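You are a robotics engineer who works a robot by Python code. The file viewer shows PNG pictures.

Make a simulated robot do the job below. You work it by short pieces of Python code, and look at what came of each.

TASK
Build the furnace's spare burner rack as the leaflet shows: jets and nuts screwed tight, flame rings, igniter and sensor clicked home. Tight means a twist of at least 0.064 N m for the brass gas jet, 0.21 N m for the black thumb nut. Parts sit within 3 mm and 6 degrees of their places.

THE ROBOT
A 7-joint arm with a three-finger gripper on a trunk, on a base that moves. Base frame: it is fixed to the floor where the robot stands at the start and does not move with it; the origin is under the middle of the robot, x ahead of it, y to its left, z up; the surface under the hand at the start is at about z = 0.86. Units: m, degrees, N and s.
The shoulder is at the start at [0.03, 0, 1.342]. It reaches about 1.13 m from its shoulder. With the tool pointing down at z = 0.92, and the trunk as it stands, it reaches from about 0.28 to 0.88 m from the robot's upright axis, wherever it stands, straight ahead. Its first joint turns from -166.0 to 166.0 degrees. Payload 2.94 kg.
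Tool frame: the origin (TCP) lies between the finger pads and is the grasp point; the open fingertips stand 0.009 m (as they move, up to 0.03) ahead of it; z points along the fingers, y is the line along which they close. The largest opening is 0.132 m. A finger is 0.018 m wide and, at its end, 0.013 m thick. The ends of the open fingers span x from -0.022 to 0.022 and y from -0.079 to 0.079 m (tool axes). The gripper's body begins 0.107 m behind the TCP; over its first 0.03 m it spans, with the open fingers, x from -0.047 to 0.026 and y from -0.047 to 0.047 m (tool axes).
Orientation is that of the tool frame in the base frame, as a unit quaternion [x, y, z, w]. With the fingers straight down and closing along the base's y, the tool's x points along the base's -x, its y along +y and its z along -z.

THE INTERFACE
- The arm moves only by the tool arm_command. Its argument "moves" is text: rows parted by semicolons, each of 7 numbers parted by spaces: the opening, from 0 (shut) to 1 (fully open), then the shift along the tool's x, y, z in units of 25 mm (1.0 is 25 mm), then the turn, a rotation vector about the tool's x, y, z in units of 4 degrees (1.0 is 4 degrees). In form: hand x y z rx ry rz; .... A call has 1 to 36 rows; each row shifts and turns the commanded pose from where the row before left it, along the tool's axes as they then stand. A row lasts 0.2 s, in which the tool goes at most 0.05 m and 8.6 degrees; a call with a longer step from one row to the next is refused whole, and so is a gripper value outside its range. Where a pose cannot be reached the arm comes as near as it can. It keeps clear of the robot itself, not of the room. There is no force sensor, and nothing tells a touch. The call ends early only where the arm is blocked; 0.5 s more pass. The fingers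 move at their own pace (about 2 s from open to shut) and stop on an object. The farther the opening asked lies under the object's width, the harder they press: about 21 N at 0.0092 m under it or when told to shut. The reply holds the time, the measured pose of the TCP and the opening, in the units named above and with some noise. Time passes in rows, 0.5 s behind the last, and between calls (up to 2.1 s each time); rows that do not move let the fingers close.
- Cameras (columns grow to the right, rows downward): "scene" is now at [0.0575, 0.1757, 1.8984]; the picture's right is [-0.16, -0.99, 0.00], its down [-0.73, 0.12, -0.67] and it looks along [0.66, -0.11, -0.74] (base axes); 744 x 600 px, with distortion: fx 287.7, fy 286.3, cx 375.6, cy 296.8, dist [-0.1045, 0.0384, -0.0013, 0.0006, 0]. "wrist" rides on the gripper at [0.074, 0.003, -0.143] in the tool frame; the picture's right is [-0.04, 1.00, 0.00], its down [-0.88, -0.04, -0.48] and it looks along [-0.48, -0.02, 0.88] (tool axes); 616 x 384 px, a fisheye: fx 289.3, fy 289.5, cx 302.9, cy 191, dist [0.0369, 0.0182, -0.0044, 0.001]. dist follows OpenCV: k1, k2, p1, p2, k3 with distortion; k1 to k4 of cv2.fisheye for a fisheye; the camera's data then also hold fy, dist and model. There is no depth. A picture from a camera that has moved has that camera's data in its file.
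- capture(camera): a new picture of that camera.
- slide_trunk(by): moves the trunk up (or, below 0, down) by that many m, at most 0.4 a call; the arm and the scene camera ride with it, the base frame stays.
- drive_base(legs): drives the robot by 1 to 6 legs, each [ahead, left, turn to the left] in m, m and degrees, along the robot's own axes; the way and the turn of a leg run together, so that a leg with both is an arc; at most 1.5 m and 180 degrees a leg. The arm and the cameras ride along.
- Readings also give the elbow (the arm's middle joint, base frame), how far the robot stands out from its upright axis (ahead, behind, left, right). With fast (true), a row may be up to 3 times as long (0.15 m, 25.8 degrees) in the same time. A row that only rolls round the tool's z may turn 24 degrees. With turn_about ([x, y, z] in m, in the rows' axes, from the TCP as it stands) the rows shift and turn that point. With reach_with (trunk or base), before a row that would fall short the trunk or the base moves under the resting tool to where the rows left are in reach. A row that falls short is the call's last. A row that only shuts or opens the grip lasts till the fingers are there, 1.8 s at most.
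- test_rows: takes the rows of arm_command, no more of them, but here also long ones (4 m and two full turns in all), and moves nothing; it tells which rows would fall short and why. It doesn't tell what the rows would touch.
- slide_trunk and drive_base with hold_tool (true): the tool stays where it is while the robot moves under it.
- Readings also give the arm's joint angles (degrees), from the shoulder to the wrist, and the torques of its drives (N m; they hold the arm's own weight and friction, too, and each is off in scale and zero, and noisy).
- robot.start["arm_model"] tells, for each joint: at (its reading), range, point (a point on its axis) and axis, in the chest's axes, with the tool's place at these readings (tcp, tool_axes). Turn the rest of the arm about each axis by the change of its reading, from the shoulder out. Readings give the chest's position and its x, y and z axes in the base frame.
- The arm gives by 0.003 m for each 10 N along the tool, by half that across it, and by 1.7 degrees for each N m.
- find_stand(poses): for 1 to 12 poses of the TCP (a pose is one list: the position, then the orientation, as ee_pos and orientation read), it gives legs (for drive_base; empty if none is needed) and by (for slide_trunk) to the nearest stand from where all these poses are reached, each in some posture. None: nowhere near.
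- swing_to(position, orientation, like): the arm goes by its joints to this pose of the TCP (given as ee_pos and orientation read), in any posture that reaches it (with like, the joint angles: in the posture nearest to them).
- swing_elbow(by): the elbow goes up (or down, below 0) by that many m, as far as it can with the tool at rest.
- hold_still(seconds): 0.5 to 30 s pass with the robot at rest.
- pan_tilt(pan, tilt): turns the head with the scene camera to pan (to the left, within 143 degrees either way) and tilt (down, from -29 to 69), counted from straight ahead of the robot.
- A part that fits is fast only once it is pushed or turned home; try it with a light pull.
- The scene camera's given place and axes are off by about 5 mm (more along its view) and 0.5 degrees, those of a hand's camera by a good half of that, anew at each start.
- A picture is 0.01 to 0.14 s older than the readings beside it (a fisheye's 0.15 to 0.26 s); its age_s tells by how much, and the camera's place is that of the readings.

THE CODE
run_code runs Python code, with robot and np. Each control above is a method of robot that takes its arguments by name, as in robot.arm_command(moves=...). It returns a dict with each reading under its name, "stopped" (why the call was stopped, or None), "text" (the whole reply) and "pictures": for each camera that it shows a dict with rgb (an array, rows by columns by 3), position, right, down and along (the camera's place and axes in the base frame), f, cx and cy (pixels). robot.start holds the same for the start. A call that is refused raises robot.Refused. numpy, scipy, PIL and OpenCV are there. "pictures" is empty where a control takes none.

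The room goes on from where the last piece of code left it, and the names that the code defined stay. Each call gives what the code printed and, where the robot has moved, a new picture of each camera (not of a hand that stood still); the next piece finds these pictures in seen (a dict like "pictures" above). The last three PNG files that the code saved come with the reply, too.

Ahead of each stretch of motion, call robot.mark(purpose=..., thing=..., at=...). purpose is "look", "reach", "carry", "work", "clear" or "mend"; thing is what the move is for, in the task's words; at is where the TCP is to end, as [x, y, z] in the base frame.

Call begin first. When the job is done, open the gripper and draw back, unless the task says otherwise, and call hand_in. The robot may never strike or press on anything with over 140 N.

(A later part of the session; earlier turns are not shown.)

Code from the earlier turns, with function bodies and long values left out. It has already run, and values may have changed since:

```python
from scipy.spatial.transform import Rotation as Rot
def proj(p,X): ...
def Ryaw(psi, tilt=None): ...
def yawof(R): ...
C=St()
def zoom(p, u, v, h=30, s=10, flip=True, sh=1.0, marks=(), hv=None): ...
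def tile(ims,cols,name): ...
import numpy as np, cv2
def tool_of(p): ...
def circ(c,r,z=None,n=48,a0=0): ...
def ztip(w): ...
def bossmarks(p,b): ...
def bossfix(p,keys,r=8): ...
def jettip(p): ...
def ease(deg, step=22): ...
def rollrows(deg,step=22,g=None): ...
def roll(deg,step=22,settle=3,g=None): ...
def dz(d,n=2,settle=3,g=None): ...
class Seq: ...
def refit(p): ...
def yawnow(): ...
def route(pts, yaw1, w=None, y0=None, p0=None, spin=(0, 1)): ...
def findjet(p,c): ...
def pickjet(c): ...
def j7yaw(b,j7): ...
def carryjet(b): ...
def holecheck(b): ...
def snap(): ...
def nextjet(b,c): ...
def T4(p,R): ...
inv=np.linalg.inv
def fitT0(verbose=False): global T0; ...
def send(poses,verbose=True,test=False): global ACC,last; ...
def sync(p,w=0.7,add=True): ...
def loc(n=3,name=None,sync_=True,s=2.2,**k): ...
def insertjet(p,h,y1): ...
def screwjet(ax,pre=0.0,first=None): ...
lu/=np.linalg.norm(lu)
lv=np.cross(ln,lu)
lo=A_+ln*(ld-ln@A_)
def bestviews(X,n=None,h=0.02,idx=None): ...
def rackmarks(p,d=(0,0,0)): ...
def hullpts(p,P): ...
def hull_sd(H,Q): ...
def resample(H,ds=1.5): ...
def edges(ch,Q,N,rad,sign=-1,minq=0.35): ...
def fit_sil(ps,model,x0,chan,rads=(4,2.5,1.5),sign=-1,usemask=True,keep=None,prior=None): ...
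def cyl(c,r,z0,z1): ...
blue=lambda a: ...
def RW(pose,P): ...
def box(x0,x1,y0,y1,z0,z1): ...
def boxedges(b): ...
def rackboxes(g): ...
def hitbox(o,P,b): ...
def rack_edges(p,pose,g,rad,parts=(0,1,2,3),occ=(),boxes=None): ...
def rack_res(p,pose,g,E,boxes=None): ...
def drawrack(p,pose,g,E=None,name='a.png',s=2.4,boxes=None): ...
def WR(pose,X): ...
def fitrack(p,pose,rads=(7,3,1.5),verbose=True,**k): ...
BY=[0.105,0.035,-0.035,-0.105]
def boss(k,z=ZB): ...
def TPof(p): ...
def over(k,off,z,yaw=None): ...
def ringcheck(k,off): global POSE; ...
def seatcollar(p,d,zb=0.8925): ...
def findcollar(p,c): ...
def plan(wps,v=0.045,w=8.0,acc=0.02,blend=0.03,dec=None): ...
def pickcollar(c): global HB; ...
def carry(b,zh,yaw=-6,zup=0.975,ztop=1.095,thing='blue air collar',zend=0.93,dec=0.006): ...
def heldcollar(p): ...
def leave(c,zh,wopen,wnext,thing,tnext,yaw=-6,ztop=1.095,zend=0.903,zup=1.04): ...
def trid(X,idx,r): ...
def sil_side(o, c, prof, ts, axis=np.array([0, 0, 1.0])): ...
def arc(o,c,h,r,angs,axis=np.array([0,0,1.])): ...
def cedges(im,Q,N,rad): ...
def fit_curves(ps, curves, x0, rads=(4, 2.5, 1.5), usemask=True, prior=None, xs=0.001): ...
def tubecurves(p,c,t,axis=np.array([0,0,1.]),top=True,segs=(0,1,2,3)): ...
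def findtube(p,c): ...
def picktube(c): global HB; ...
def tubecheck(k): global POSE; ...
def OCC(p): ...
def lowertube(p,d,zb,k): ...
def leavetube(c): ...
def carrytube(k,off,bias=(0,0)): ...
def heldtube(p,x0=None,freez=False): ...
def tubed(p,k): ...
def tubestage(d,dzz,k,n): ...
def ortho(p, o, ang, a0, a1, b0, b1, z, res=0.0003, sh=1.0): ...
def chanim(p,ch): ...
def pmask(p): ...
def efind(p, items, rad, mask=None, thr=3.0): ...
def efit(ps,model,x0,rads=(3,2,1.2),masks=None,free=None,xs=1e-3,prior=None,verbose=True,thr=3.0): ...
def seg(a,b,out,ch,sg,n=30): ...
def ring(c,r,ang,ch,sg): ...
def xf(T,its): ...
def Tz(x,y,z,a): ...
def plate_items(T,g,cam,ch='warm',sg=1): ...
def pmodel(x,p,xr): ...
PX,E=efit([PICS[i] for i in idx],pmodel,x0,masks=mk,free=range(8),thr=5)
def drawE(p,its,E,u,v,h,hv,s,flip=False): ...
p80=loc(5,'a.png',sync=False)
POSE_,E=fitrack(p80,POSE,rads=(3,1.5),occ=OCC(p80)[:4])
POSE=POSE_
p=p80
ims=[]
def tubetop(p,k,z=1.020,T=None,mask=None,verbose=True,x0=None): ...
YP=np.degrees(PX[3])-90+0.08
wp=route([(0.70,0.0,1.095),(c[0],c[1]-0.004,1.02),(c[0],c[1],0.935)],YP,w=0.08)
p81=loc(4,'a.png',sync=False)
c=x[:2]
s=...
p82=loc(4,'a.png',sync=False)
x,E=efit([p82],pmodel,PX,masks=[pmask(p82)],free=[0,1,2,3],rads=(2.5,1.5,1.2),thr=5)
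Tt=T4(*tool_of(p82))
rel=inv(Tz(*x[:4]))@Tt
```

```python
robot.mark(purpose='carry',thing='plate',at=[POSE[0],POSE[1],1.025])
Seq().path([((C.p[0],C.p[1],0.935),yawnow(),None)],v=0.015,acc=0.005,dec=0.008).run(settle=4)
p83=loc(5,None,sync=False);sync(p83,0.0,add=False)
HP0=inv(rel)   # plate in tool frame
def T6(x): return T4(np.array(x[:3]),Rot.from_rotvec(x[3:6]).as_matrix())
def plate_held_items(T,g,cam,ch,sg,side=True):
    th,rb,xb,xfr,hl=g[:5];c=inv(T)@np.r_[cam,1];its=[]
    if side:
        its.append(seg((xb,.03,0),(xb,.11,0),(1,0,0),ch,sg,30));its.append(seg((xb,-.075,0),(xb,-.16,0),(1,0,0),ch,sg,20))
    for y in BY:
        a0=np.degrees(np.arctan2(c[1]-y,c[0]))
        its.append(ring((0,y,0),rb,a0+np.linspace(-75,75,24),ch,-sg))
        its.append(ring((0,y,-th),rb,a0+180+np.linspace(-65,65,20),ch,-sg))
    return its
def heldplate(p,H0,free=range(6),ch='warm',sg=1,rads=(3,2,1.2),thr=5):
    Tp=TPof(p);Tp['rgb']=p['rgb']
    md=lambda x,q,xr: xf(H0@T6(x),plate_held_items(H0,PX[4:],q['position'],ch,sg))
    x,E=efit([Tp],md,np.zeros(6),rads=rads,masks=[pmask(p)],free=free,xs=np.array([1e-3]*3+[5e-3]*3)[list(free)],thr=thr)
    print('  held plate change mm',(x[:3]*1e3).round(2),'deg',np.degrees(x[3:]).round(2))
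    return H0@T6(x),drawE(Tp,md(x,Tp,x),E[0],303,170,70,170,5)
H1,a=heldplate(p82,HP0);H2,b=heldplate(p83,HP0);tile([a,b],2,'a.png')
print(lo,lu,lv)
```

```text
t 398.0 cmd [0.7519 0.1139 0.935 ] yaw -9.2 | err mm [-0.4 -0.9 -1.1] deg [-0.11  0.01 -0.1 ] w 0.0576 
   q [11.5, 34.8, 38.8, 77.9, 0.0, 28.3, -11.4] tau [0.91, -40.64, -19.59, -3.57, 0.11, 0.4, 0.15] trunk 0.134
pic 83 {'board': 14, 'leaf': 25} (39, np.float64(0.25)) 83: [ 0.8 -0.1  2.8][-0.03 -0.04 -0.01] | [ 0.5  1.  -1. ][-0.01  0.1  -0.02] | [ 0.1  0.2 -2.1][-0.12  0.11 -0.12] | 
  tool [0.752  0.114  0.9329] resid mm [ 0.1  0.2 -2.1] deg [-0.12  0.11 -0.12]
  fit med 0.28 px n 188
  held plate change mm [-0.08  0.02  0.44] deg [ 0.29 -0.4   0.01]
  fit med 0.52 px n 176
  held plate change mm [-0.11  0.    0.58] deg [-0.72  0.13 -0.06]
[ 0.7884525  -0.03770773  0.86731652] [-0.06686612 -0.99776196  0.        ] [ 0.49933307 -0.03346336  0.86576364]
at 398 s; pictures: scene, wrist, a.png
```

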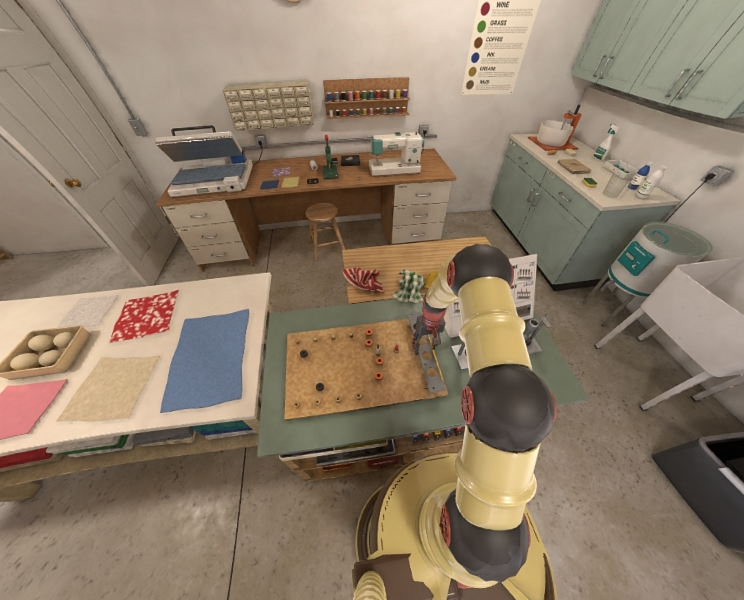

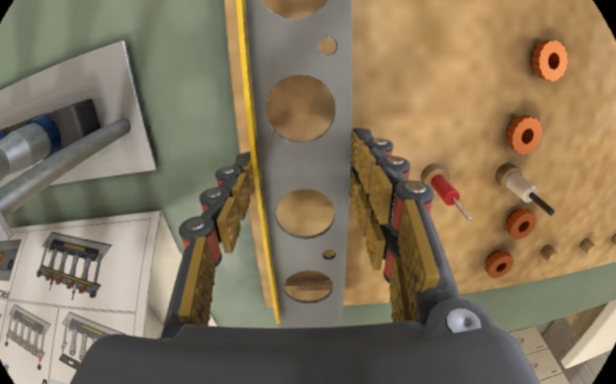

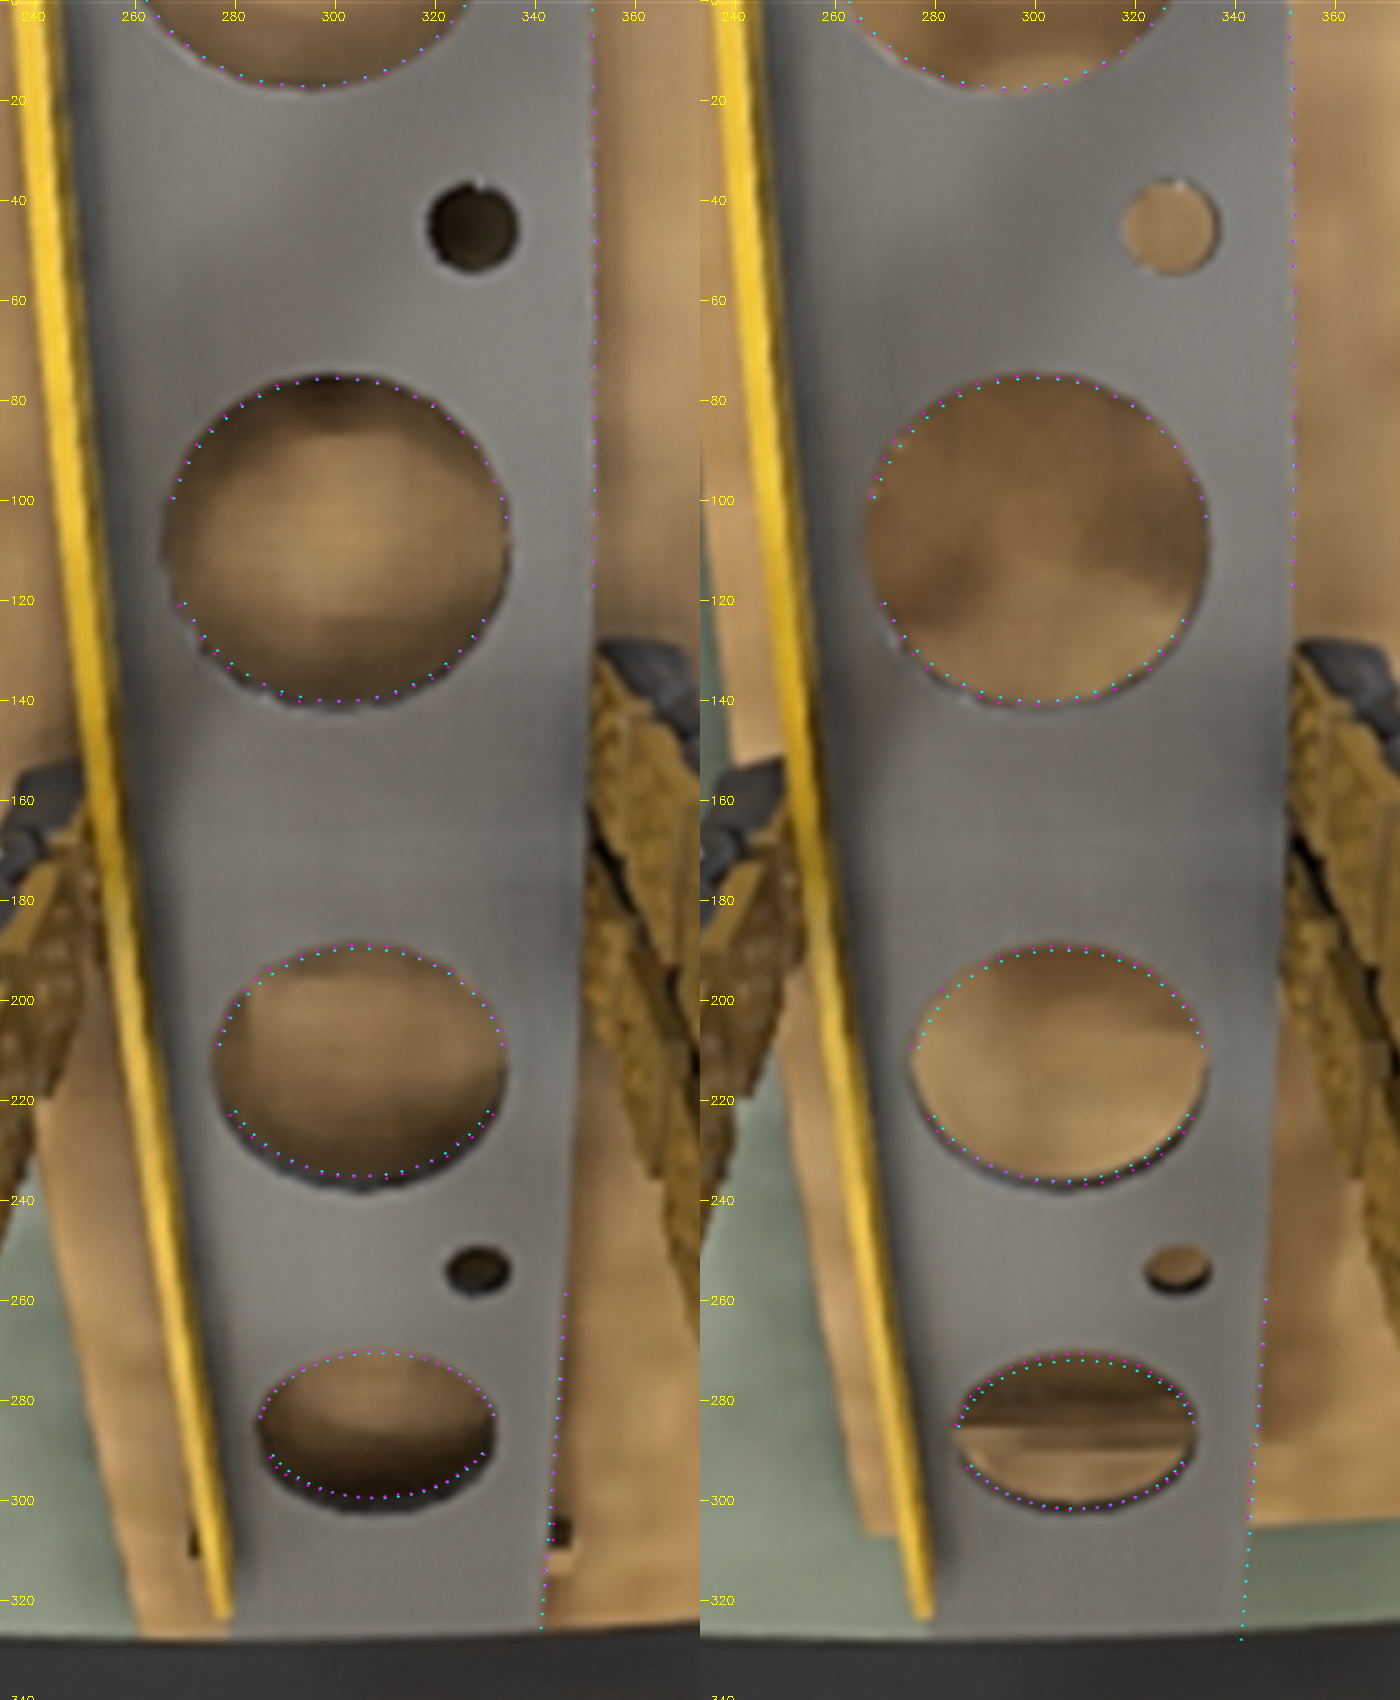

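```python
Tp=TPof(p83);Tp['rgb']=p83['rgb']
def md(x,q,xr):
    g=np.array(PX[4:]);g[0]=x[6];g[1]=x[7];g[2]=x[8]
    return xf(HP0@T6(x),plate_held_items(HP0,g,q['position'],'warm',1))
x,E=efit([Tp],md,[0,0,0,0,0,0,0.0025,0.0194,0.029],masks=[pmask(p83)],xs=np.array([1e-3]*3+[5e-3]*3+[1e-3]*3),thr=5)
print((x[:3]*1e3).round(2),np.degrees(x[3:6]).round(2),(x[6:]*1e3).round(2))
HP=HP0@T6(x);PG=np.array([x[6],x[7],x[8],-0.029,0.1825]);print(HP.round(4))
def toolfor(Tpl): 
    T=Tpl@inv(HP);return T[:3,3],T[:3,:3]
pg,Rg=toolfor(Tz(POSE[0],POSE[1],1.042,POSE[2]));print(pg,yawof(Rg),Rot.from_matrix(Rg@Ryaw(yawof(Rg)).T).as_rotvec(degrees=True))
yg=yawof(Rg)
wp=[((0.742,0.118,0.975),-9.2,None),((0.70,0.135,1.06),-20,None),((0.674,0.06,1.085),-60,None),((0.672,-0.08,1.085),yg+4,None),((pg[0],pg[1],1.080),yg,None),((pg[0],pg[1],1.066),yg,None)]
s=Seq().path(wp,v=0.04,w=6,acc=0.008,dec=0.005,blend=0.04);print(len(s.ps))
ln_=np.cross(lu,lv)
for (P_,R_,g_) in s.ps:
    T=T4(P_,R_)@HP;cs=np.array([[a,b_,-0.003,1] for a in (-.029,.029) for b_ in np.linspace(-.183,.183,25)])@T.T;cs=cs[:,:3]
    d=cs-lo;a=np.clip(d@lu,-0.015,0.42);b_=np.clip(d@lv,-0.01,0.31);dl=np.linalg.norm(d-a[:,None]*lu-b_[:,None]*lv,axis=1).min()
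    st=RW(POSE,np.array([[0.012,0.1675,1.03]]))[0];dv=cs-st;dv[:,2]=np.maximum(dv[:,2],0)
    print(P_.round(3),round(yawof(R_),1),'leaf %.3f stud %.3f'%(dl,np.linalg.norm(dv,axis=1).min()))
print(send(s.ps,test=True))
```

```text
fit med 0.19 px n 185
[-0.25  0.08  0.26] [-0.28 -1.05 -0.02] [ 2.02 19.51 29.  ]
[[-2.800e-03  1.000e+00  7.400e-03  1.300e-03]
 [ 9.998e-01  2.900e-03 -2.030e-02 -1.000e-04]
 [-2.040e-02  7.400e-03 -9.998e-01  1.970e-02]
 [ 0.000e+00  0.000e+00  0.000e+00  1.000e+00]]
[ 0.6718948  -0.19429908  1.06169312] -95.98751165515581 [ 0.54516019  1.11431296 -0.00433098]
26
[0.751 0.114 0.939] -9.2 leaf 0.097 stud 0.119
[0.748 0.115 0.949] -9.2 leaf 0.097 stud 0.120
[0.743 0.117 0.967] -9.2 leaf 0.097 stud 0.121
[0.734 0.121 0.991] -11.3 leaf 0.093 stud 0.123
[0.719 0.127 1.021] -15.0 leaf 0.082 stud 0.125
[0.705 0.131 1.049] -19.4 leaf 0.072 stud 0.121
[0.697 0.126 1.063] -25.0 leaf 0.062 stud 0.108
[0.693 0.115 1.067] -30.8 leaf 0.056 stud 0.090
[0.689 0.104 1.07 ] -36.6 leaf 0.060 stud 0.071
[0.685 0.093 1.074] -42.4 leaf 0.054 stud 0.054
[0.682 0.082 1.078] -48.2 leaf 0.064 stud 0.039
[0.678 0.071 1.081] -54.0 leaf 0.079 stud 0.030
[0.675 0.057 1.084] -59.8 leaf 0.093 stud 0.033
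[0.674 0.035 1.085] -65.6 leaf 0.106 stud 0.043
[0.673 0.01  1.085] -71.4 leaf 0.118 stud 0.036
[ 0.673 -0.015  1.085] -77.2 leaf 0.131 stud 0.033
[ 0.673 -0.041  1.085] -83.0 leaf 0.145 stud 0.034
[ 0.672 -0.067  1.085] -88.8 leaf 0.159 stud 0.033
[ 0.672 -0.095  1.084] -92.5 leaf 0.167 stud 0.032
[ 0.672 -0.124  1.083] -93.5 leaf 0.167 stud 0.031
[ 0.672 -0.15   1.082] -94.4 leaf 0.163 stud 0.030
[ 0.672 -0.171  1.081] -95.2 leaf 0.160 stud 0.031
[ 0.672 -0.187  1.08 ] -95.7 leaf 0.156 stud 0.032
[ 0.672 -0.194  1.075] -96.0 leaf 0.152 stud 0.028
[ 0.672 -0.194  1.068] -96.0 leaf 0.149 stud 0.023
[ 0.672 -0.194  1.066] -96.0 leaf 0.148 stud 0.022
every row is in reach
at 398 s; pictures: scene, wrist
```

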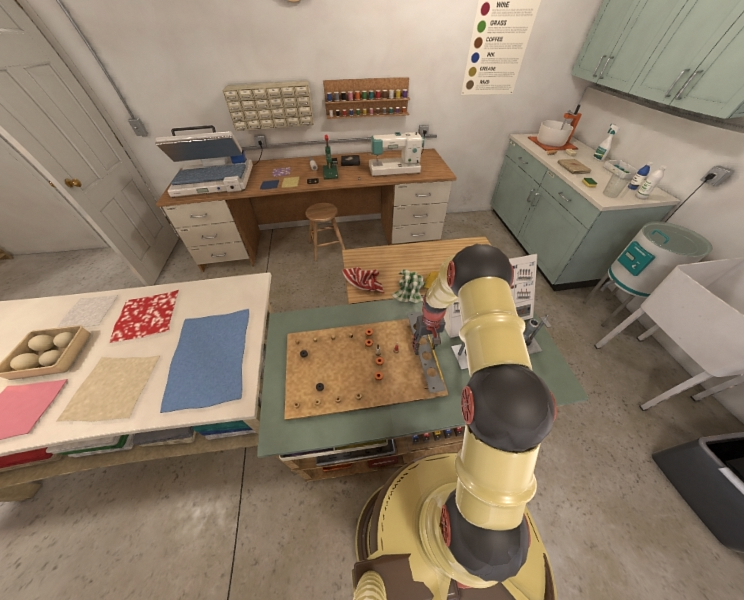

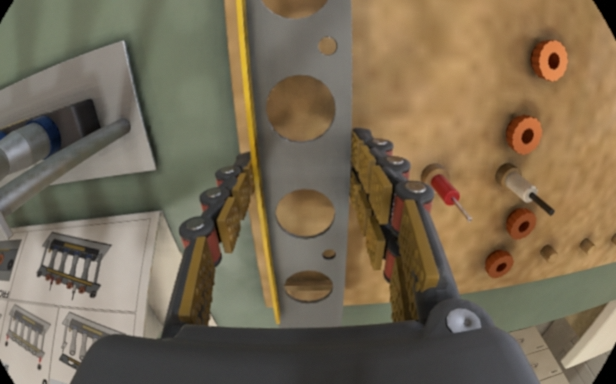

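```python
x,E=efit([Tp],md,[0,0,0,0,0,0,0.002,0.0195,0.029],masks=[pmask(p83)],free=[0,1,2,5],xs=np.array([1e-3]*3+[5e-3]),thr=5)
print((x[:3]*1e3).round(2),np.degrees(x[3:6]).round(2));HP=HP0@T6(x);PG=np.array([0.002,0.0195,0.029,-0.029,0.1825])
pg,Rg=toolfor(Tz(POSE[0],POSE[1],1.042,POSE[2]));yg=yawof(Rg);print(pg,yg)
wp=[((0.742,0.118,0.975),-9.2,None),((0.70,0.135,1.06),-20,None),((0.674,0.06,1.085),-60,None),((0.672,-0.08,1.085),yg+4,None),((pg[0],pg[1],1.080),yg,None),((pg[0],pg[1],1.065),yg,None)]
Seq().path(wp,v=0.04,w=6,acc=0.008,dec=0.004,blend=0.04).run(settle=7)
p84=loc(5,'a.png',sync=False);sync(p84,0.0,add=False)
```

```text
fit med 0.20 px n 185
[-0.24  0.11  0.67] [ 0.  0. -0.]
[ 0.67153104 -0.19419596  1.06129224] -96.00920703478386
t 405.7 cmd [ 0.6715 -0.1942  1.065 ] yaw -96.0 | err mm [-0.8  1.6 -0.2] deg [-0.23  0.26  0.09] w 0.0576 
   q [38.3, 37.1, 27.3, 66.9, -0.2, 48.3, 48.6] tau [2.4, -45.81, -22.02, -6.92, -0.1, 0.07, 0.24] trunk 0.134
pic 84 {'leaf': 25} (25, np.float64(0.17)) 84: [ 1.7 -1.   1.1][-0.15 -0.2   0.05] | [-0.7  0.2  0.1][-0.02 -0.22 -0.03] | [-1.5  1.8 -0.1][-0.25  0.03  0.06] | 
  tool [ 0.67   -0.1924  1.0649] resid mm [-1.5  1.8 -0.1] deg [-0.25  0.03  0.06]
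at 406 s; pictures: scene, wrist, a.png
```

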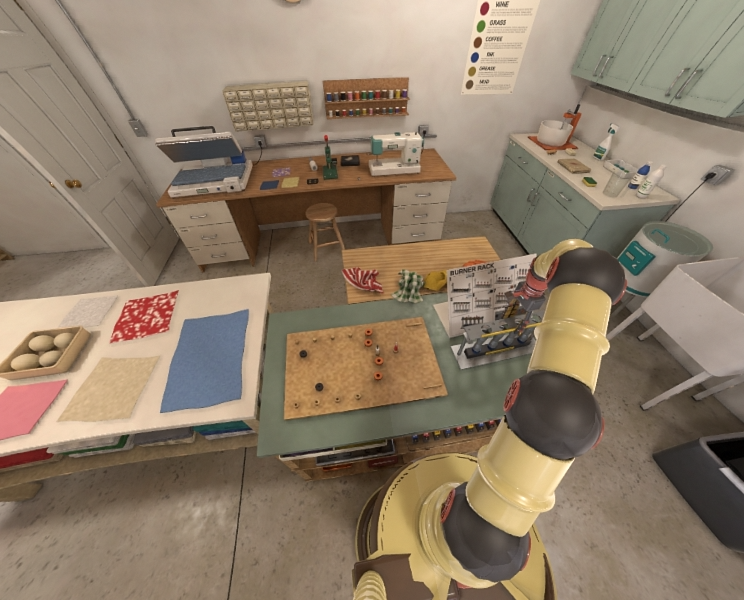

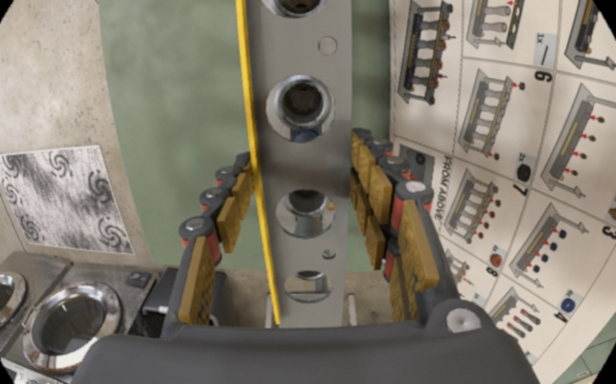

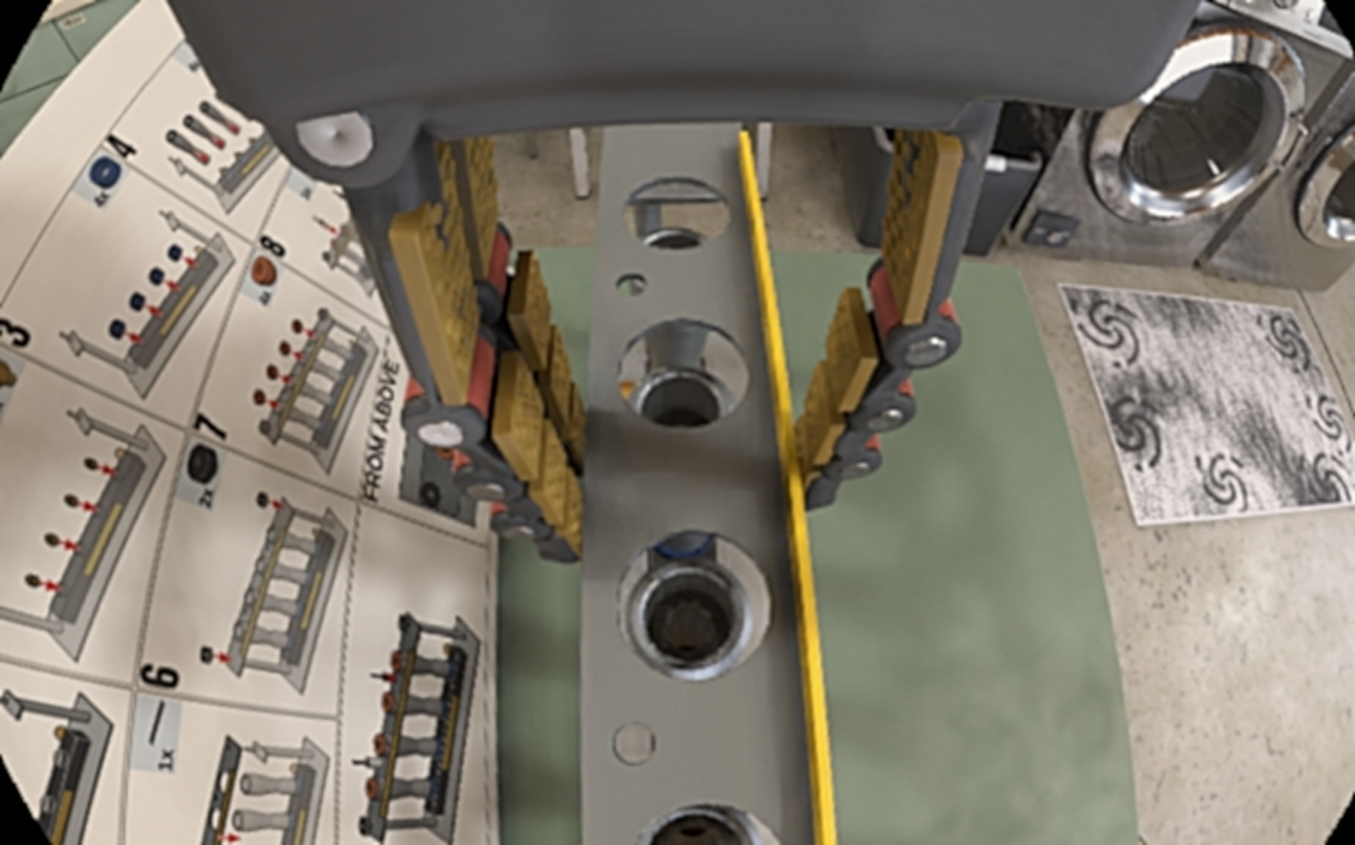

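```python
TOFF=np.array([[0.0007,0.0002],[0.0001,0.0001],[0.0003,0.0004],[0.0005,0.0006]])*0.6
def seen_through(p,Tpl,X,m=0.0015):
    # is X seen through one of the plate's big holes?
    Ti=inv(Tpl);c=(Ti@np.r_[p['position'],1])[:3];Y=X@Ti[:3,:3].T+Ti[:3,3];ok=np.ones(len(X),bool)
    for z in (0,-0.002):
        t=(z-c[2])/(Y[:,2]-c[2]);Q=c+t[:,None]*(Y-c)
        ok&=(np.min([np.hypot(Q[:,0],Q[:,1]-y) for y in BY],0)<0.0195-m)|(Y[:,2]>z)
    return ok
def platecheck(p,zt=1.0197,free=(0,1,2),name='a.png'):
    Tt=T4(*tool_of(p));Tpl=Tt@HP
    def md(x,q,xr):
        o=[]
        for k in range(4):
            def it(x):
                T=Tz(POSE[0],POSE[1],0,POSE[2])@Tz(x[0],x[1],x[3],x[2])
                return xf(T,[ring((TOFF[k,0],BY[k]+TOFF[k,1],zt),0.0133,np.arange(0,360,6),'g',1)])[0]
            ok=seen_through(p,Tpl,it(xr)[0]);a=it(x)
            if ok.sum()>1: o.append((a[0][ok],a[1][ok],a[2][ok],a[3],a[4]))
        return o
    x,E=efit([p],md,np.zeros(4),rads=(3,2,1.2),free=free,xs=np.array([1e-3,1e-3,5e-3,1e-3])[list(free)],thr=10,masks=[pmask(p)])
    Tr=Tz(POSE[0],POSE[1],0,POSE[2]);print('rack seen vs model',(x[[0,1,3]]*1e3).round(2),'deg %.2f'%np.degrees(x[2]),[int(e[2].sum()) for e in E[0]])
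    for nm,T in (('model',Tr),('seen',Tr@Tz(x[0],x[1],x[3],x[2]))):
        r=inv(T)@Tpl;print(nm,'plate in rack: mm',(r[:2,3]*1e3).round(2),'z %.4f'%r[2,3],'deg',Rot.from_matrix(r[:3,:3]).as_rotvec(degrees=True).round(2))
    holes=np.vstack([circ((0,y,0),0.0195,n=36) for y in BY])@Tpl[:3,:3].T+Tpl[:3,3]
    mk_=[(proj(p,np.vstack([it[0] for it in md(x,p,x)])),(0,255,255)),(np.vstack([e[ok] for e,n,ok in E[0]]),(255,0,255)),(proj(p,holes),(0,255,0))]
    tile([zoom(p,300,75,50,9,flip=False,marks=mk_,hv=75),zoom(p,306,250,50,9,flip=False,marks=mk_,hv=75)],2,name)
    return Tr@Tz(x[0],x[1],x[3],x[2]),Tpl
Ts,Tpl=platecheck(p84,free=(0,1,2,3))
```

```text
fit med 0.15 px n 122
rack seen vs model [-0.74  0.01 -0.55] deg -0.25 [20, 58, 30, 14]
model plate in rack: mm [-1.65  1.54] z 1.0456 deg [-0.39 -0.11  0.06]
seen plate in rack: mm [-0.92  1.53] z 1.0461 deg [-0.39 -0.11  0.31]
at 406 s; pictures: a.png
```

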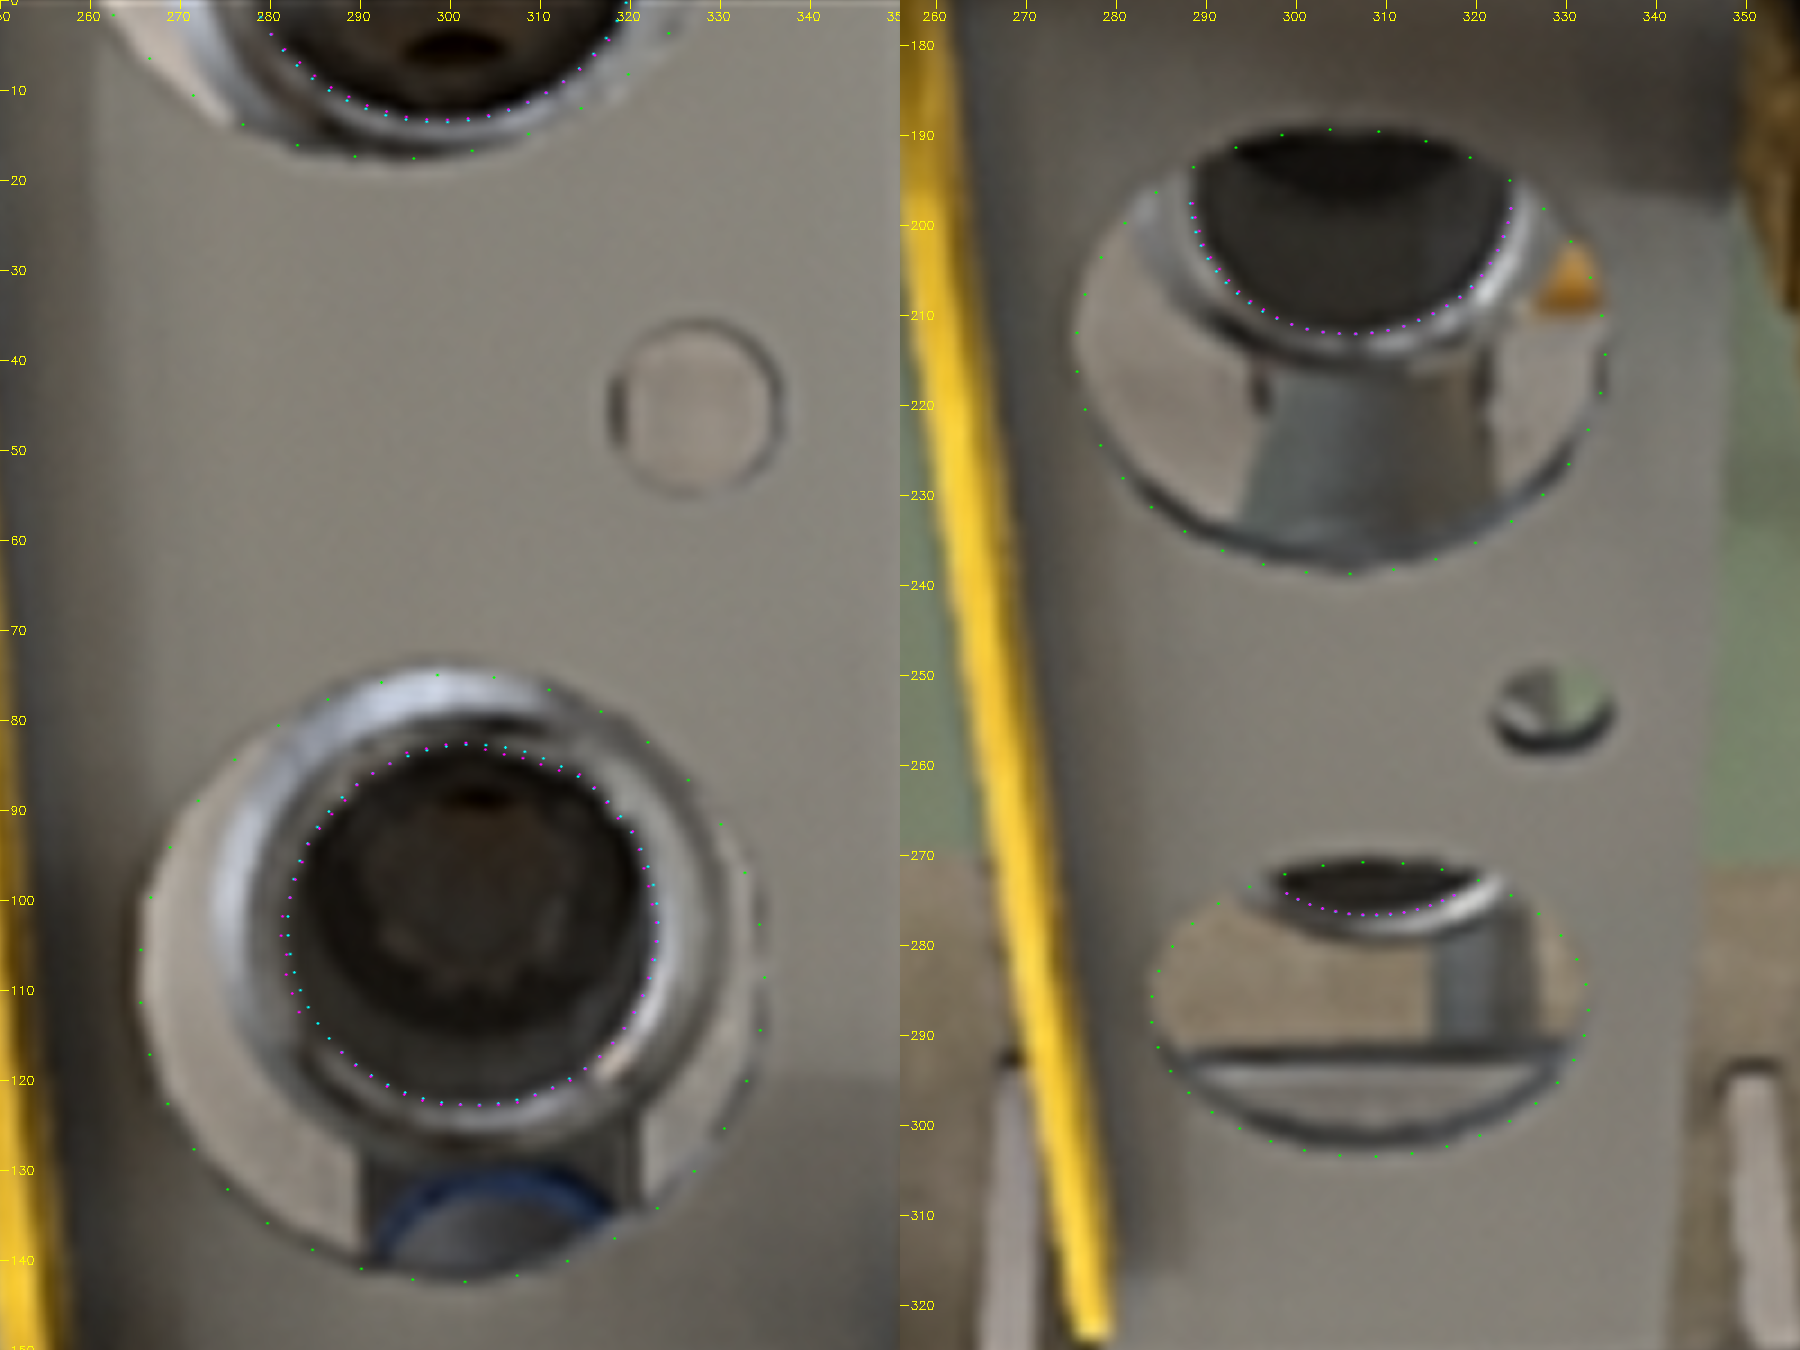

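```python
def blendT(A,Bm,w):
    D=inv(A)@Bm;return A@T4(D[:3,3]*w,Rot.from_rotvec(Rot.from_matrix(D[:3,:3]).as_rotvec()*w).as_matrix())
def platemove(Ts,Tpl,z,n=3,settle=5,gain=1.0):
    Tr=Tz(POSE[0],POSE[1],0,POSE[2]);Tg=blendT(Tr,Ts,0.7)@Tz(0,0,z,0)
    D=inv(Tpl)@Tg;d=D[:3,3].copy();d[:2]*=gain;D=T4(d,Rot.from_rotvec(Rot.from_matrix(D[:3,:3]).as_rotvec()*gain).as_matrix())
    T1=T4(C.p,C.R);T2=T1@HP@D@inv(HP);s=Seq()
    for k in range(1,n+1):
        T=blendT(T1,T2,k/n);s.p,s.R=T[:3,3],Rot.from_matrix(T[:3,:3]).as_matrix();s.add()
    s.run(settle=settle)
platemove(Ts,Tpl,1.0365,n=4,gain=0.85)
p85=loc(5,None,sync=False);Ts,Tpl=platecheck(p85,free=(0,1,2,3))
```

```text
t 407.6 cmd [ 0.6724 -0.1957  1.0555] yaw -96.2 | err mm [-3.   1.1 -0.5] deg [-0.1   0.01 -0.28] w 0.0576 
   q [38.5, 38.2, 27.4, 66.3, 0.4, 48.0, 48.5] tau [0.87, -45.46, -22.02, -6.84, 0.2, 0.32, 0.2] trunk 0.134
pic 85 {'leaf': 25} (25, np.float64(0.18)) 85: [0.9 0.  1.1][-0.1  -0.16  0.08] | [ 0.7  1.3 -0.5][-0.   -0.16  0.08] | [-2.2  2.4 -1.1][-0.1  -0.15 -0.2 ] | 
  fit med 0.18 px n 139
rack seen vs model [-0.64 -0.21 -0.77] deg -0.06 [18, 56, 38, 27]
model plate in rack: mm [-1.41  0.81] z 1.0352 deg [ 0.11 -0.18 -0.4 ]
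seen plate in rack: mm [-0.77  1.03] z 1.0360 deg [ 0.11 -0.18 -0.34]
at 408 s; pictures: scene, wrist, a.png
```

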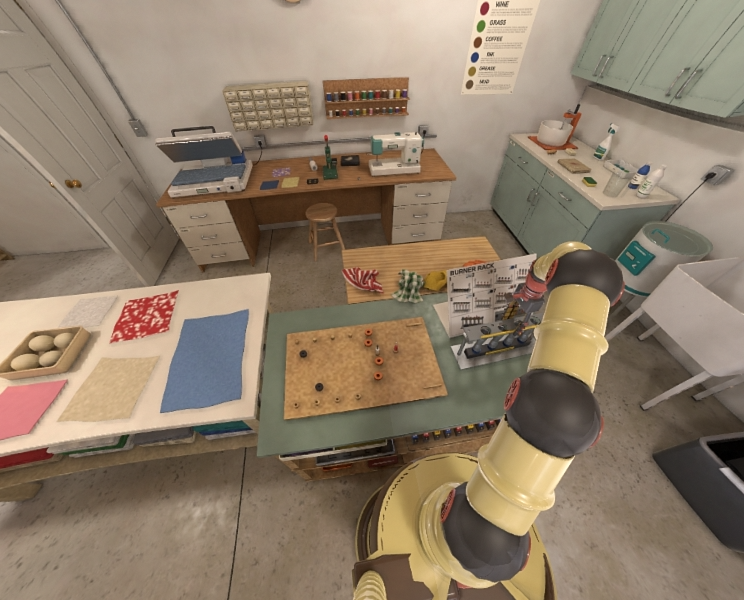

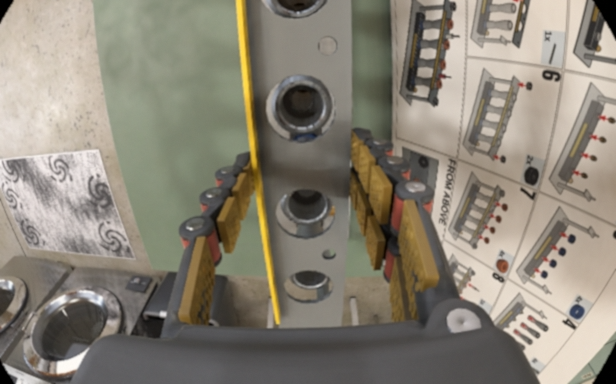

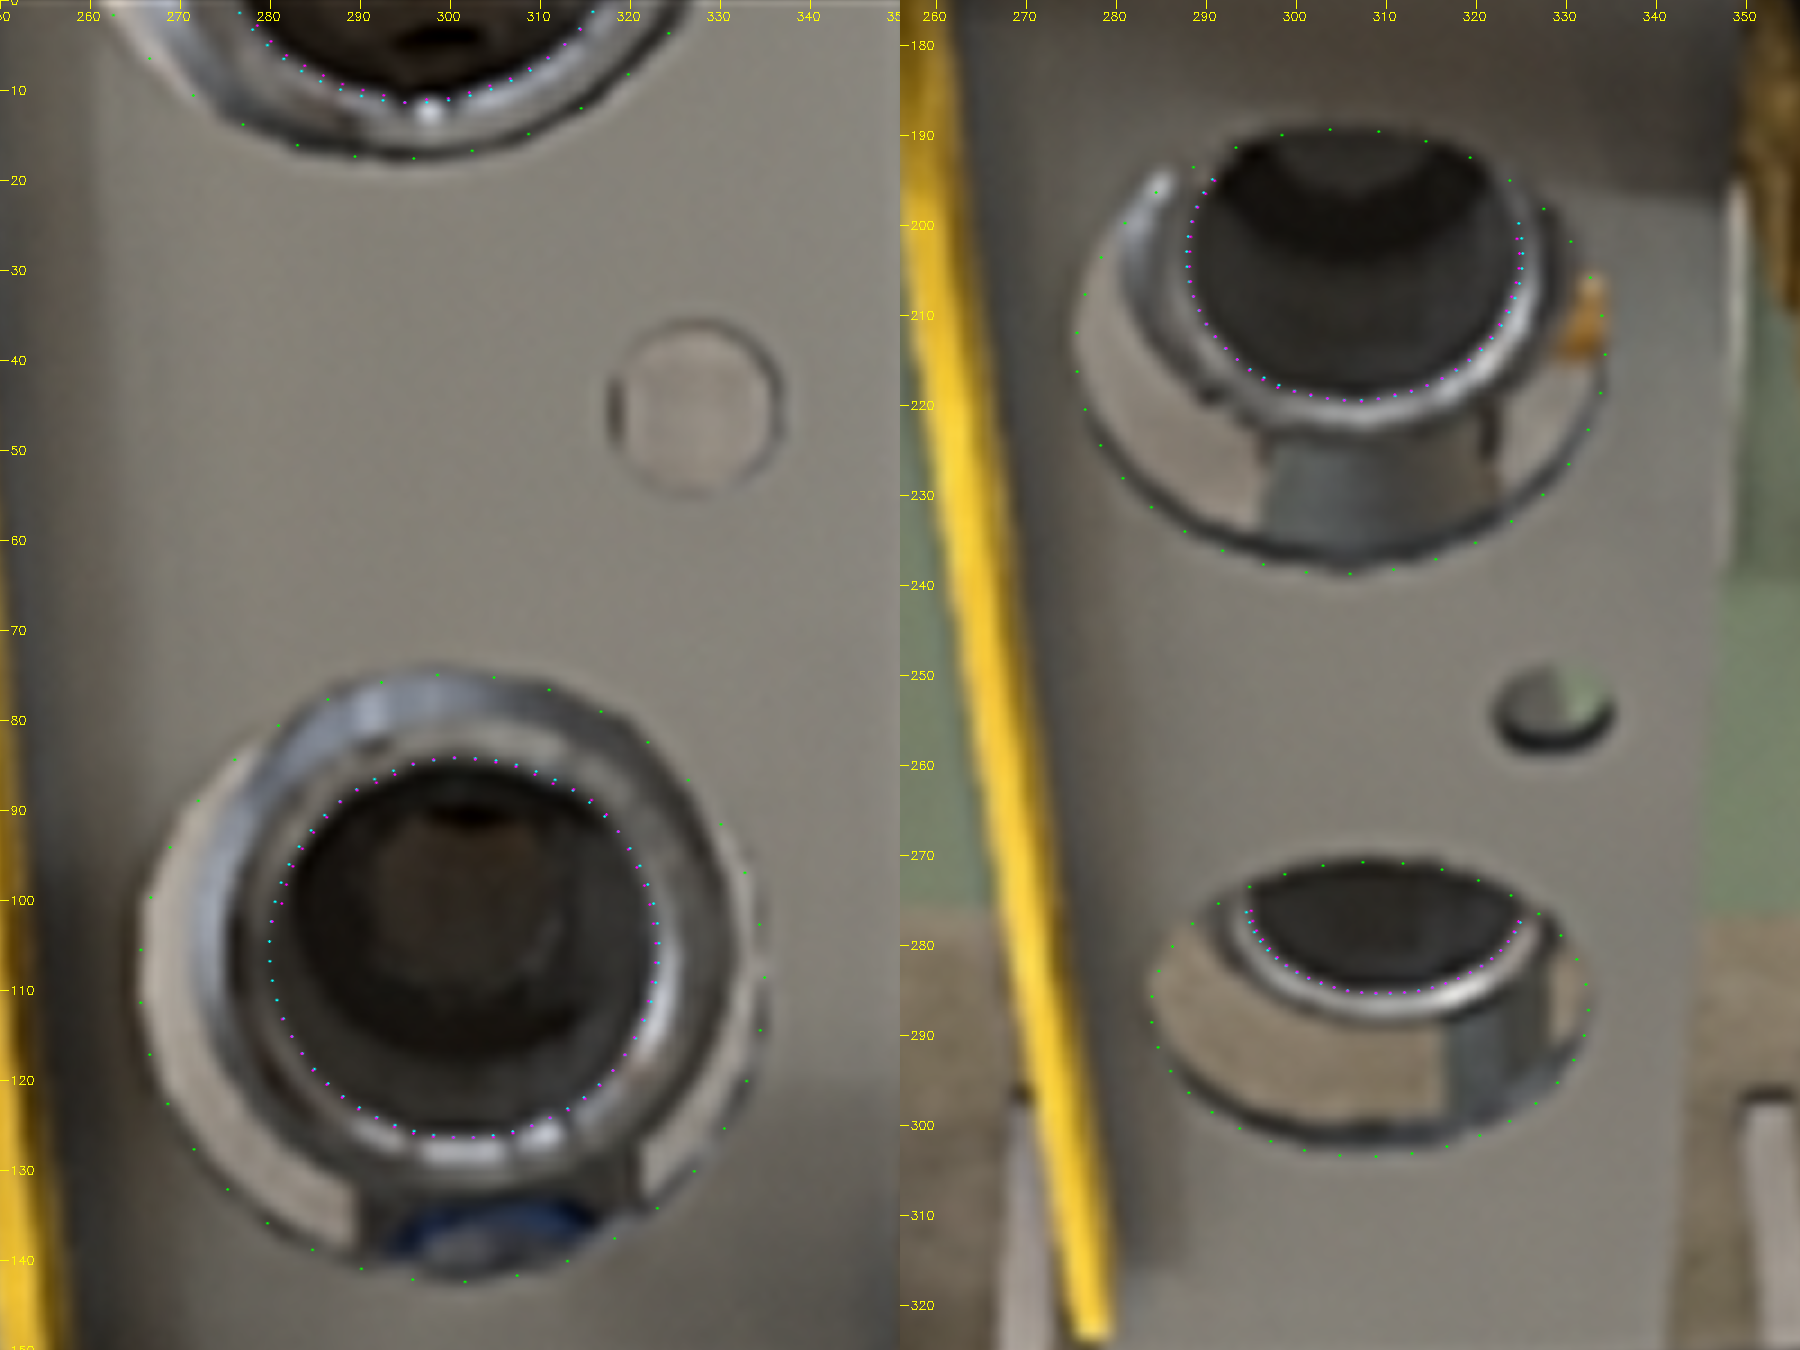

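```python
platemove(Ts,Tpl,1.0338,n=2,gain=0.8,settle=5)
p86=loc(5,None,sync=False);Ts,Tpl=platecheck(p86,free=(0,1,2,3))
```

```text
t 409.1 cmd [ 0.6731 -0.1965  1.0536] yaw -95.9 | err mm [-2.8  0.5 -1.5] deg [ 0.05 -0.23 -0.08] w 0.0576 
   q [38.5, 38.5, 27.3, 66.0, 0.3, 48.0, 48.1] tau [0.46, -46.88, -22.79, -6.2, 0.02, 0.23, 0.17] trunk 0.134
pic 86 {'leaf': 25} (25, np.float64(0.18)) 86: [ 0.2 -0.2  1.5][-0.16 -0.11  0.13] | [0.1 1.5 0.2][-0.06 -0.05  0.01] | [-2.7  2.  -1.3][-0.   -0.27 -0.07] | 
  fit med 0.17 px n 135
rack seen vs model [-0.71 -0.24 -0.76] deg -0.04 [14, 54, 39, 28]
model plate in rack: mm [-1.03 -0.34] z 1.0330 deg [ 0.13 -0.15  0.02]
seen plate in rack: mm [-0.32 -0.1 ] z 1.0338 deg [ 0.13 -0.15  0.06]
at 409 s; pictures: scene, wrist, a.png
```

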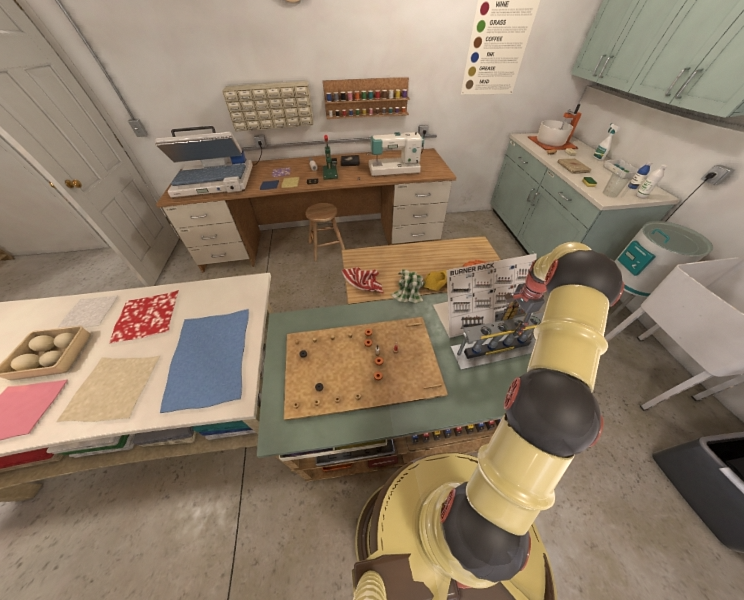

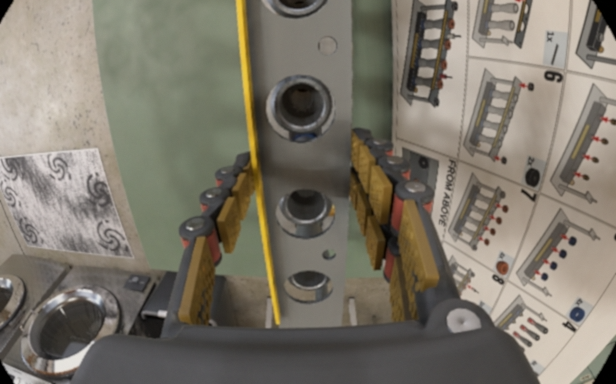

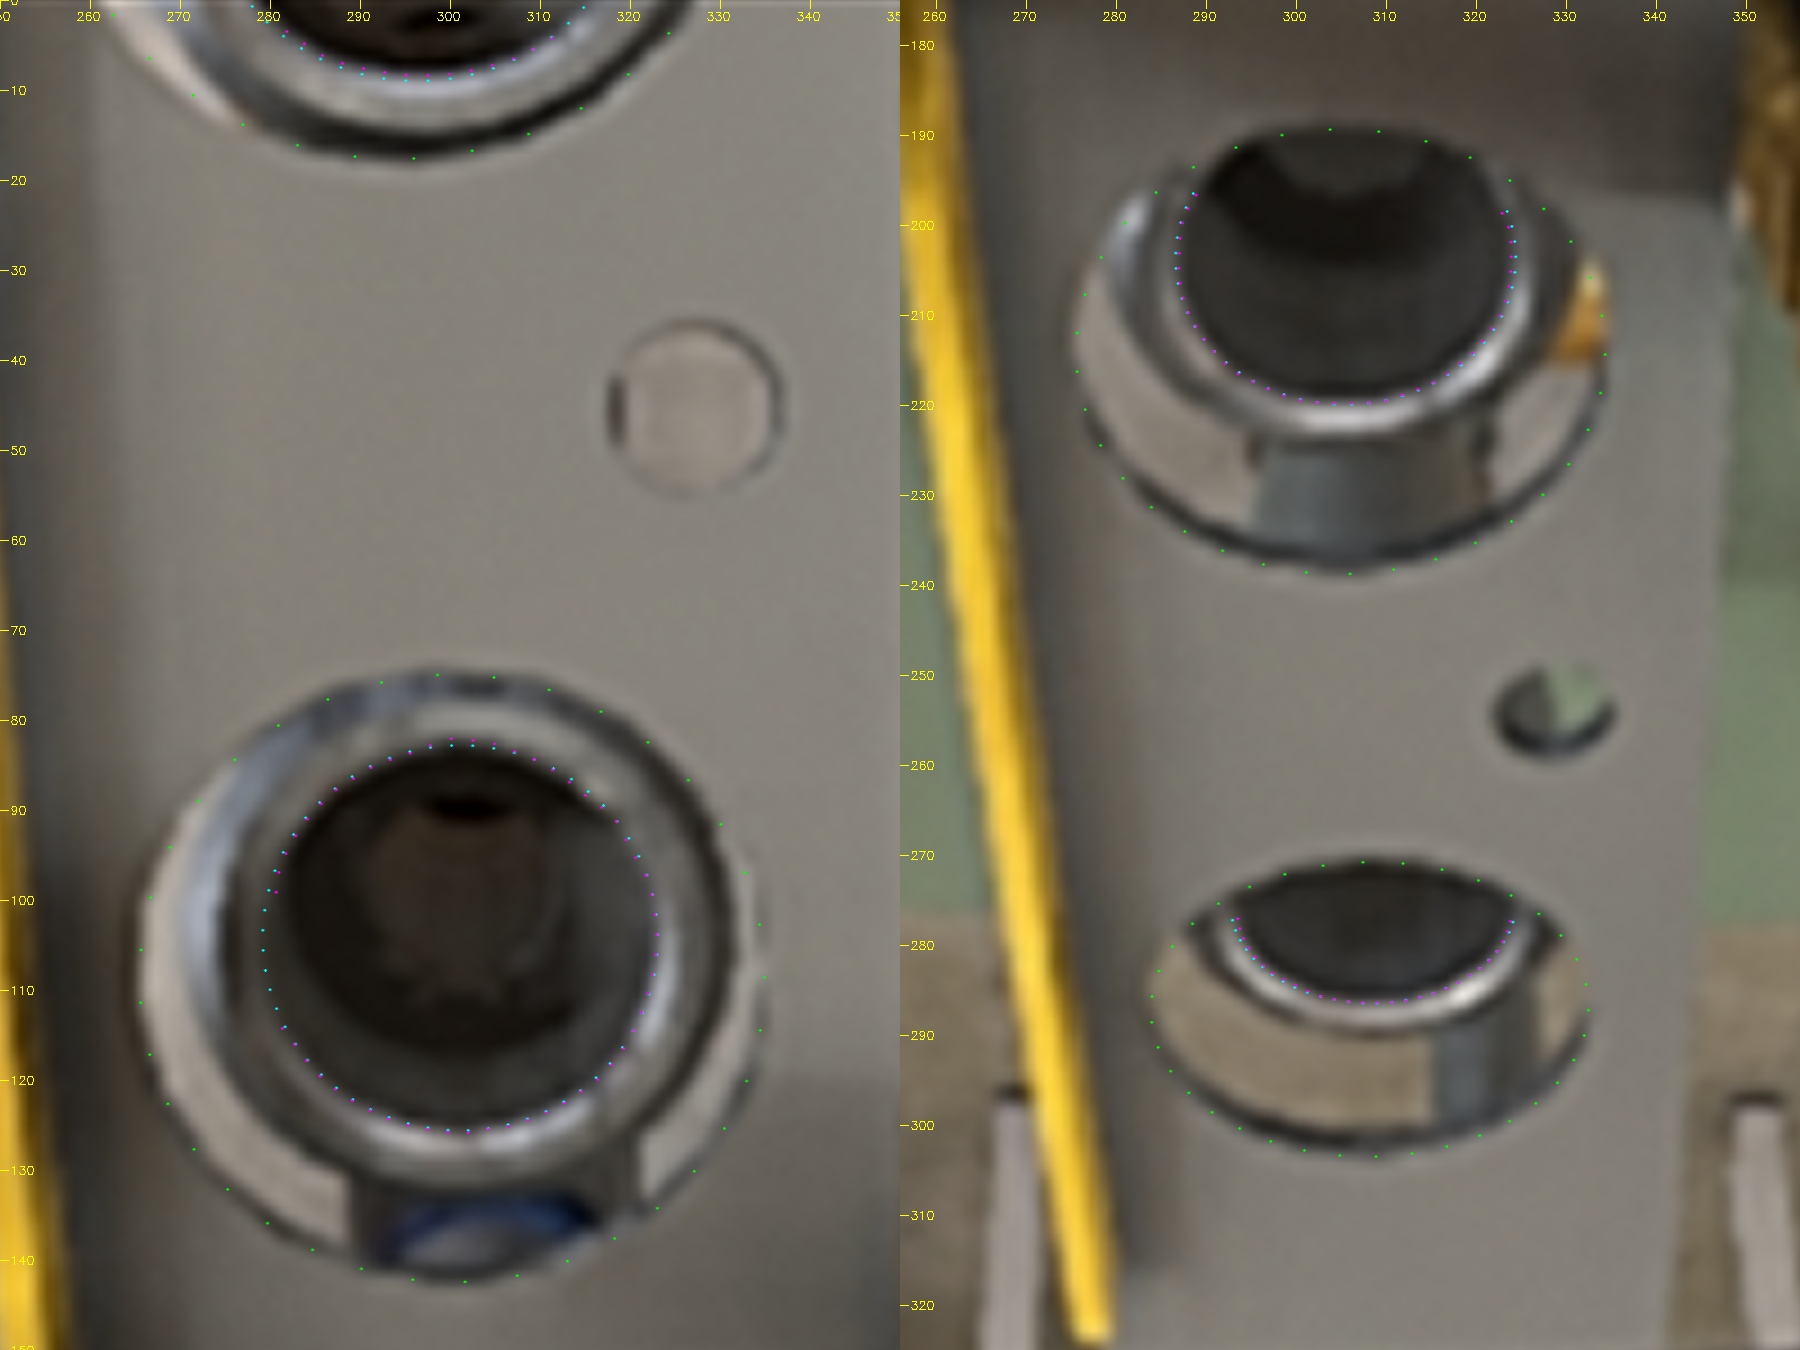

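```python
s=Seq();s.p=s.p+np.array([0.0002,0,0]);s.dz(-0.010,7).run(settle=4)
p87=loc(5,None,sync=False);Ts,Tpl=platecheck(p87,free=(0,1,2,3))
```

```text
t 411.4 cmd [ 0.6733 -0.1965  1.0436] yaw -95.9 | err mm [-0.8  0.2  0.3] deg [ 0.05 -0.23 -0.08] w 0.0576 
   q [38.5, 39.5, 27.4, 65.5, 0.3, 47.5, 48.2] tau [1.02, -46.45, -22.62, -6.91, 0.13, 0.18, 0.19] trunk 0.134
pic 87 {'leaf': 25} (25, np.float64(0.19)) 87: [0.6 2.2 0.5][-0.02 -0.1   0.12] | [-0.3  1.3 -0.7][-0.07  0.06  0.  ] | [-1.1  1.5 -0.4][-0.02 -0.17 -0.07] | 
  fit med 0.19 px n 180
rack seen vs model [-0.51  0.02 -0.16] deg -0.02 [10, 60, 60, 50]
model plate in rack: mm [ 0.74 -0.65] z 1.0239 deg [ 0.1  -0.05  0.01]
seen plate in rack: mm [ 1.26 -0.67] z 1.0241 deg [ 0.1  -0.05  0.03]
at 411 s; pictures: scene, wrist, a.png
```

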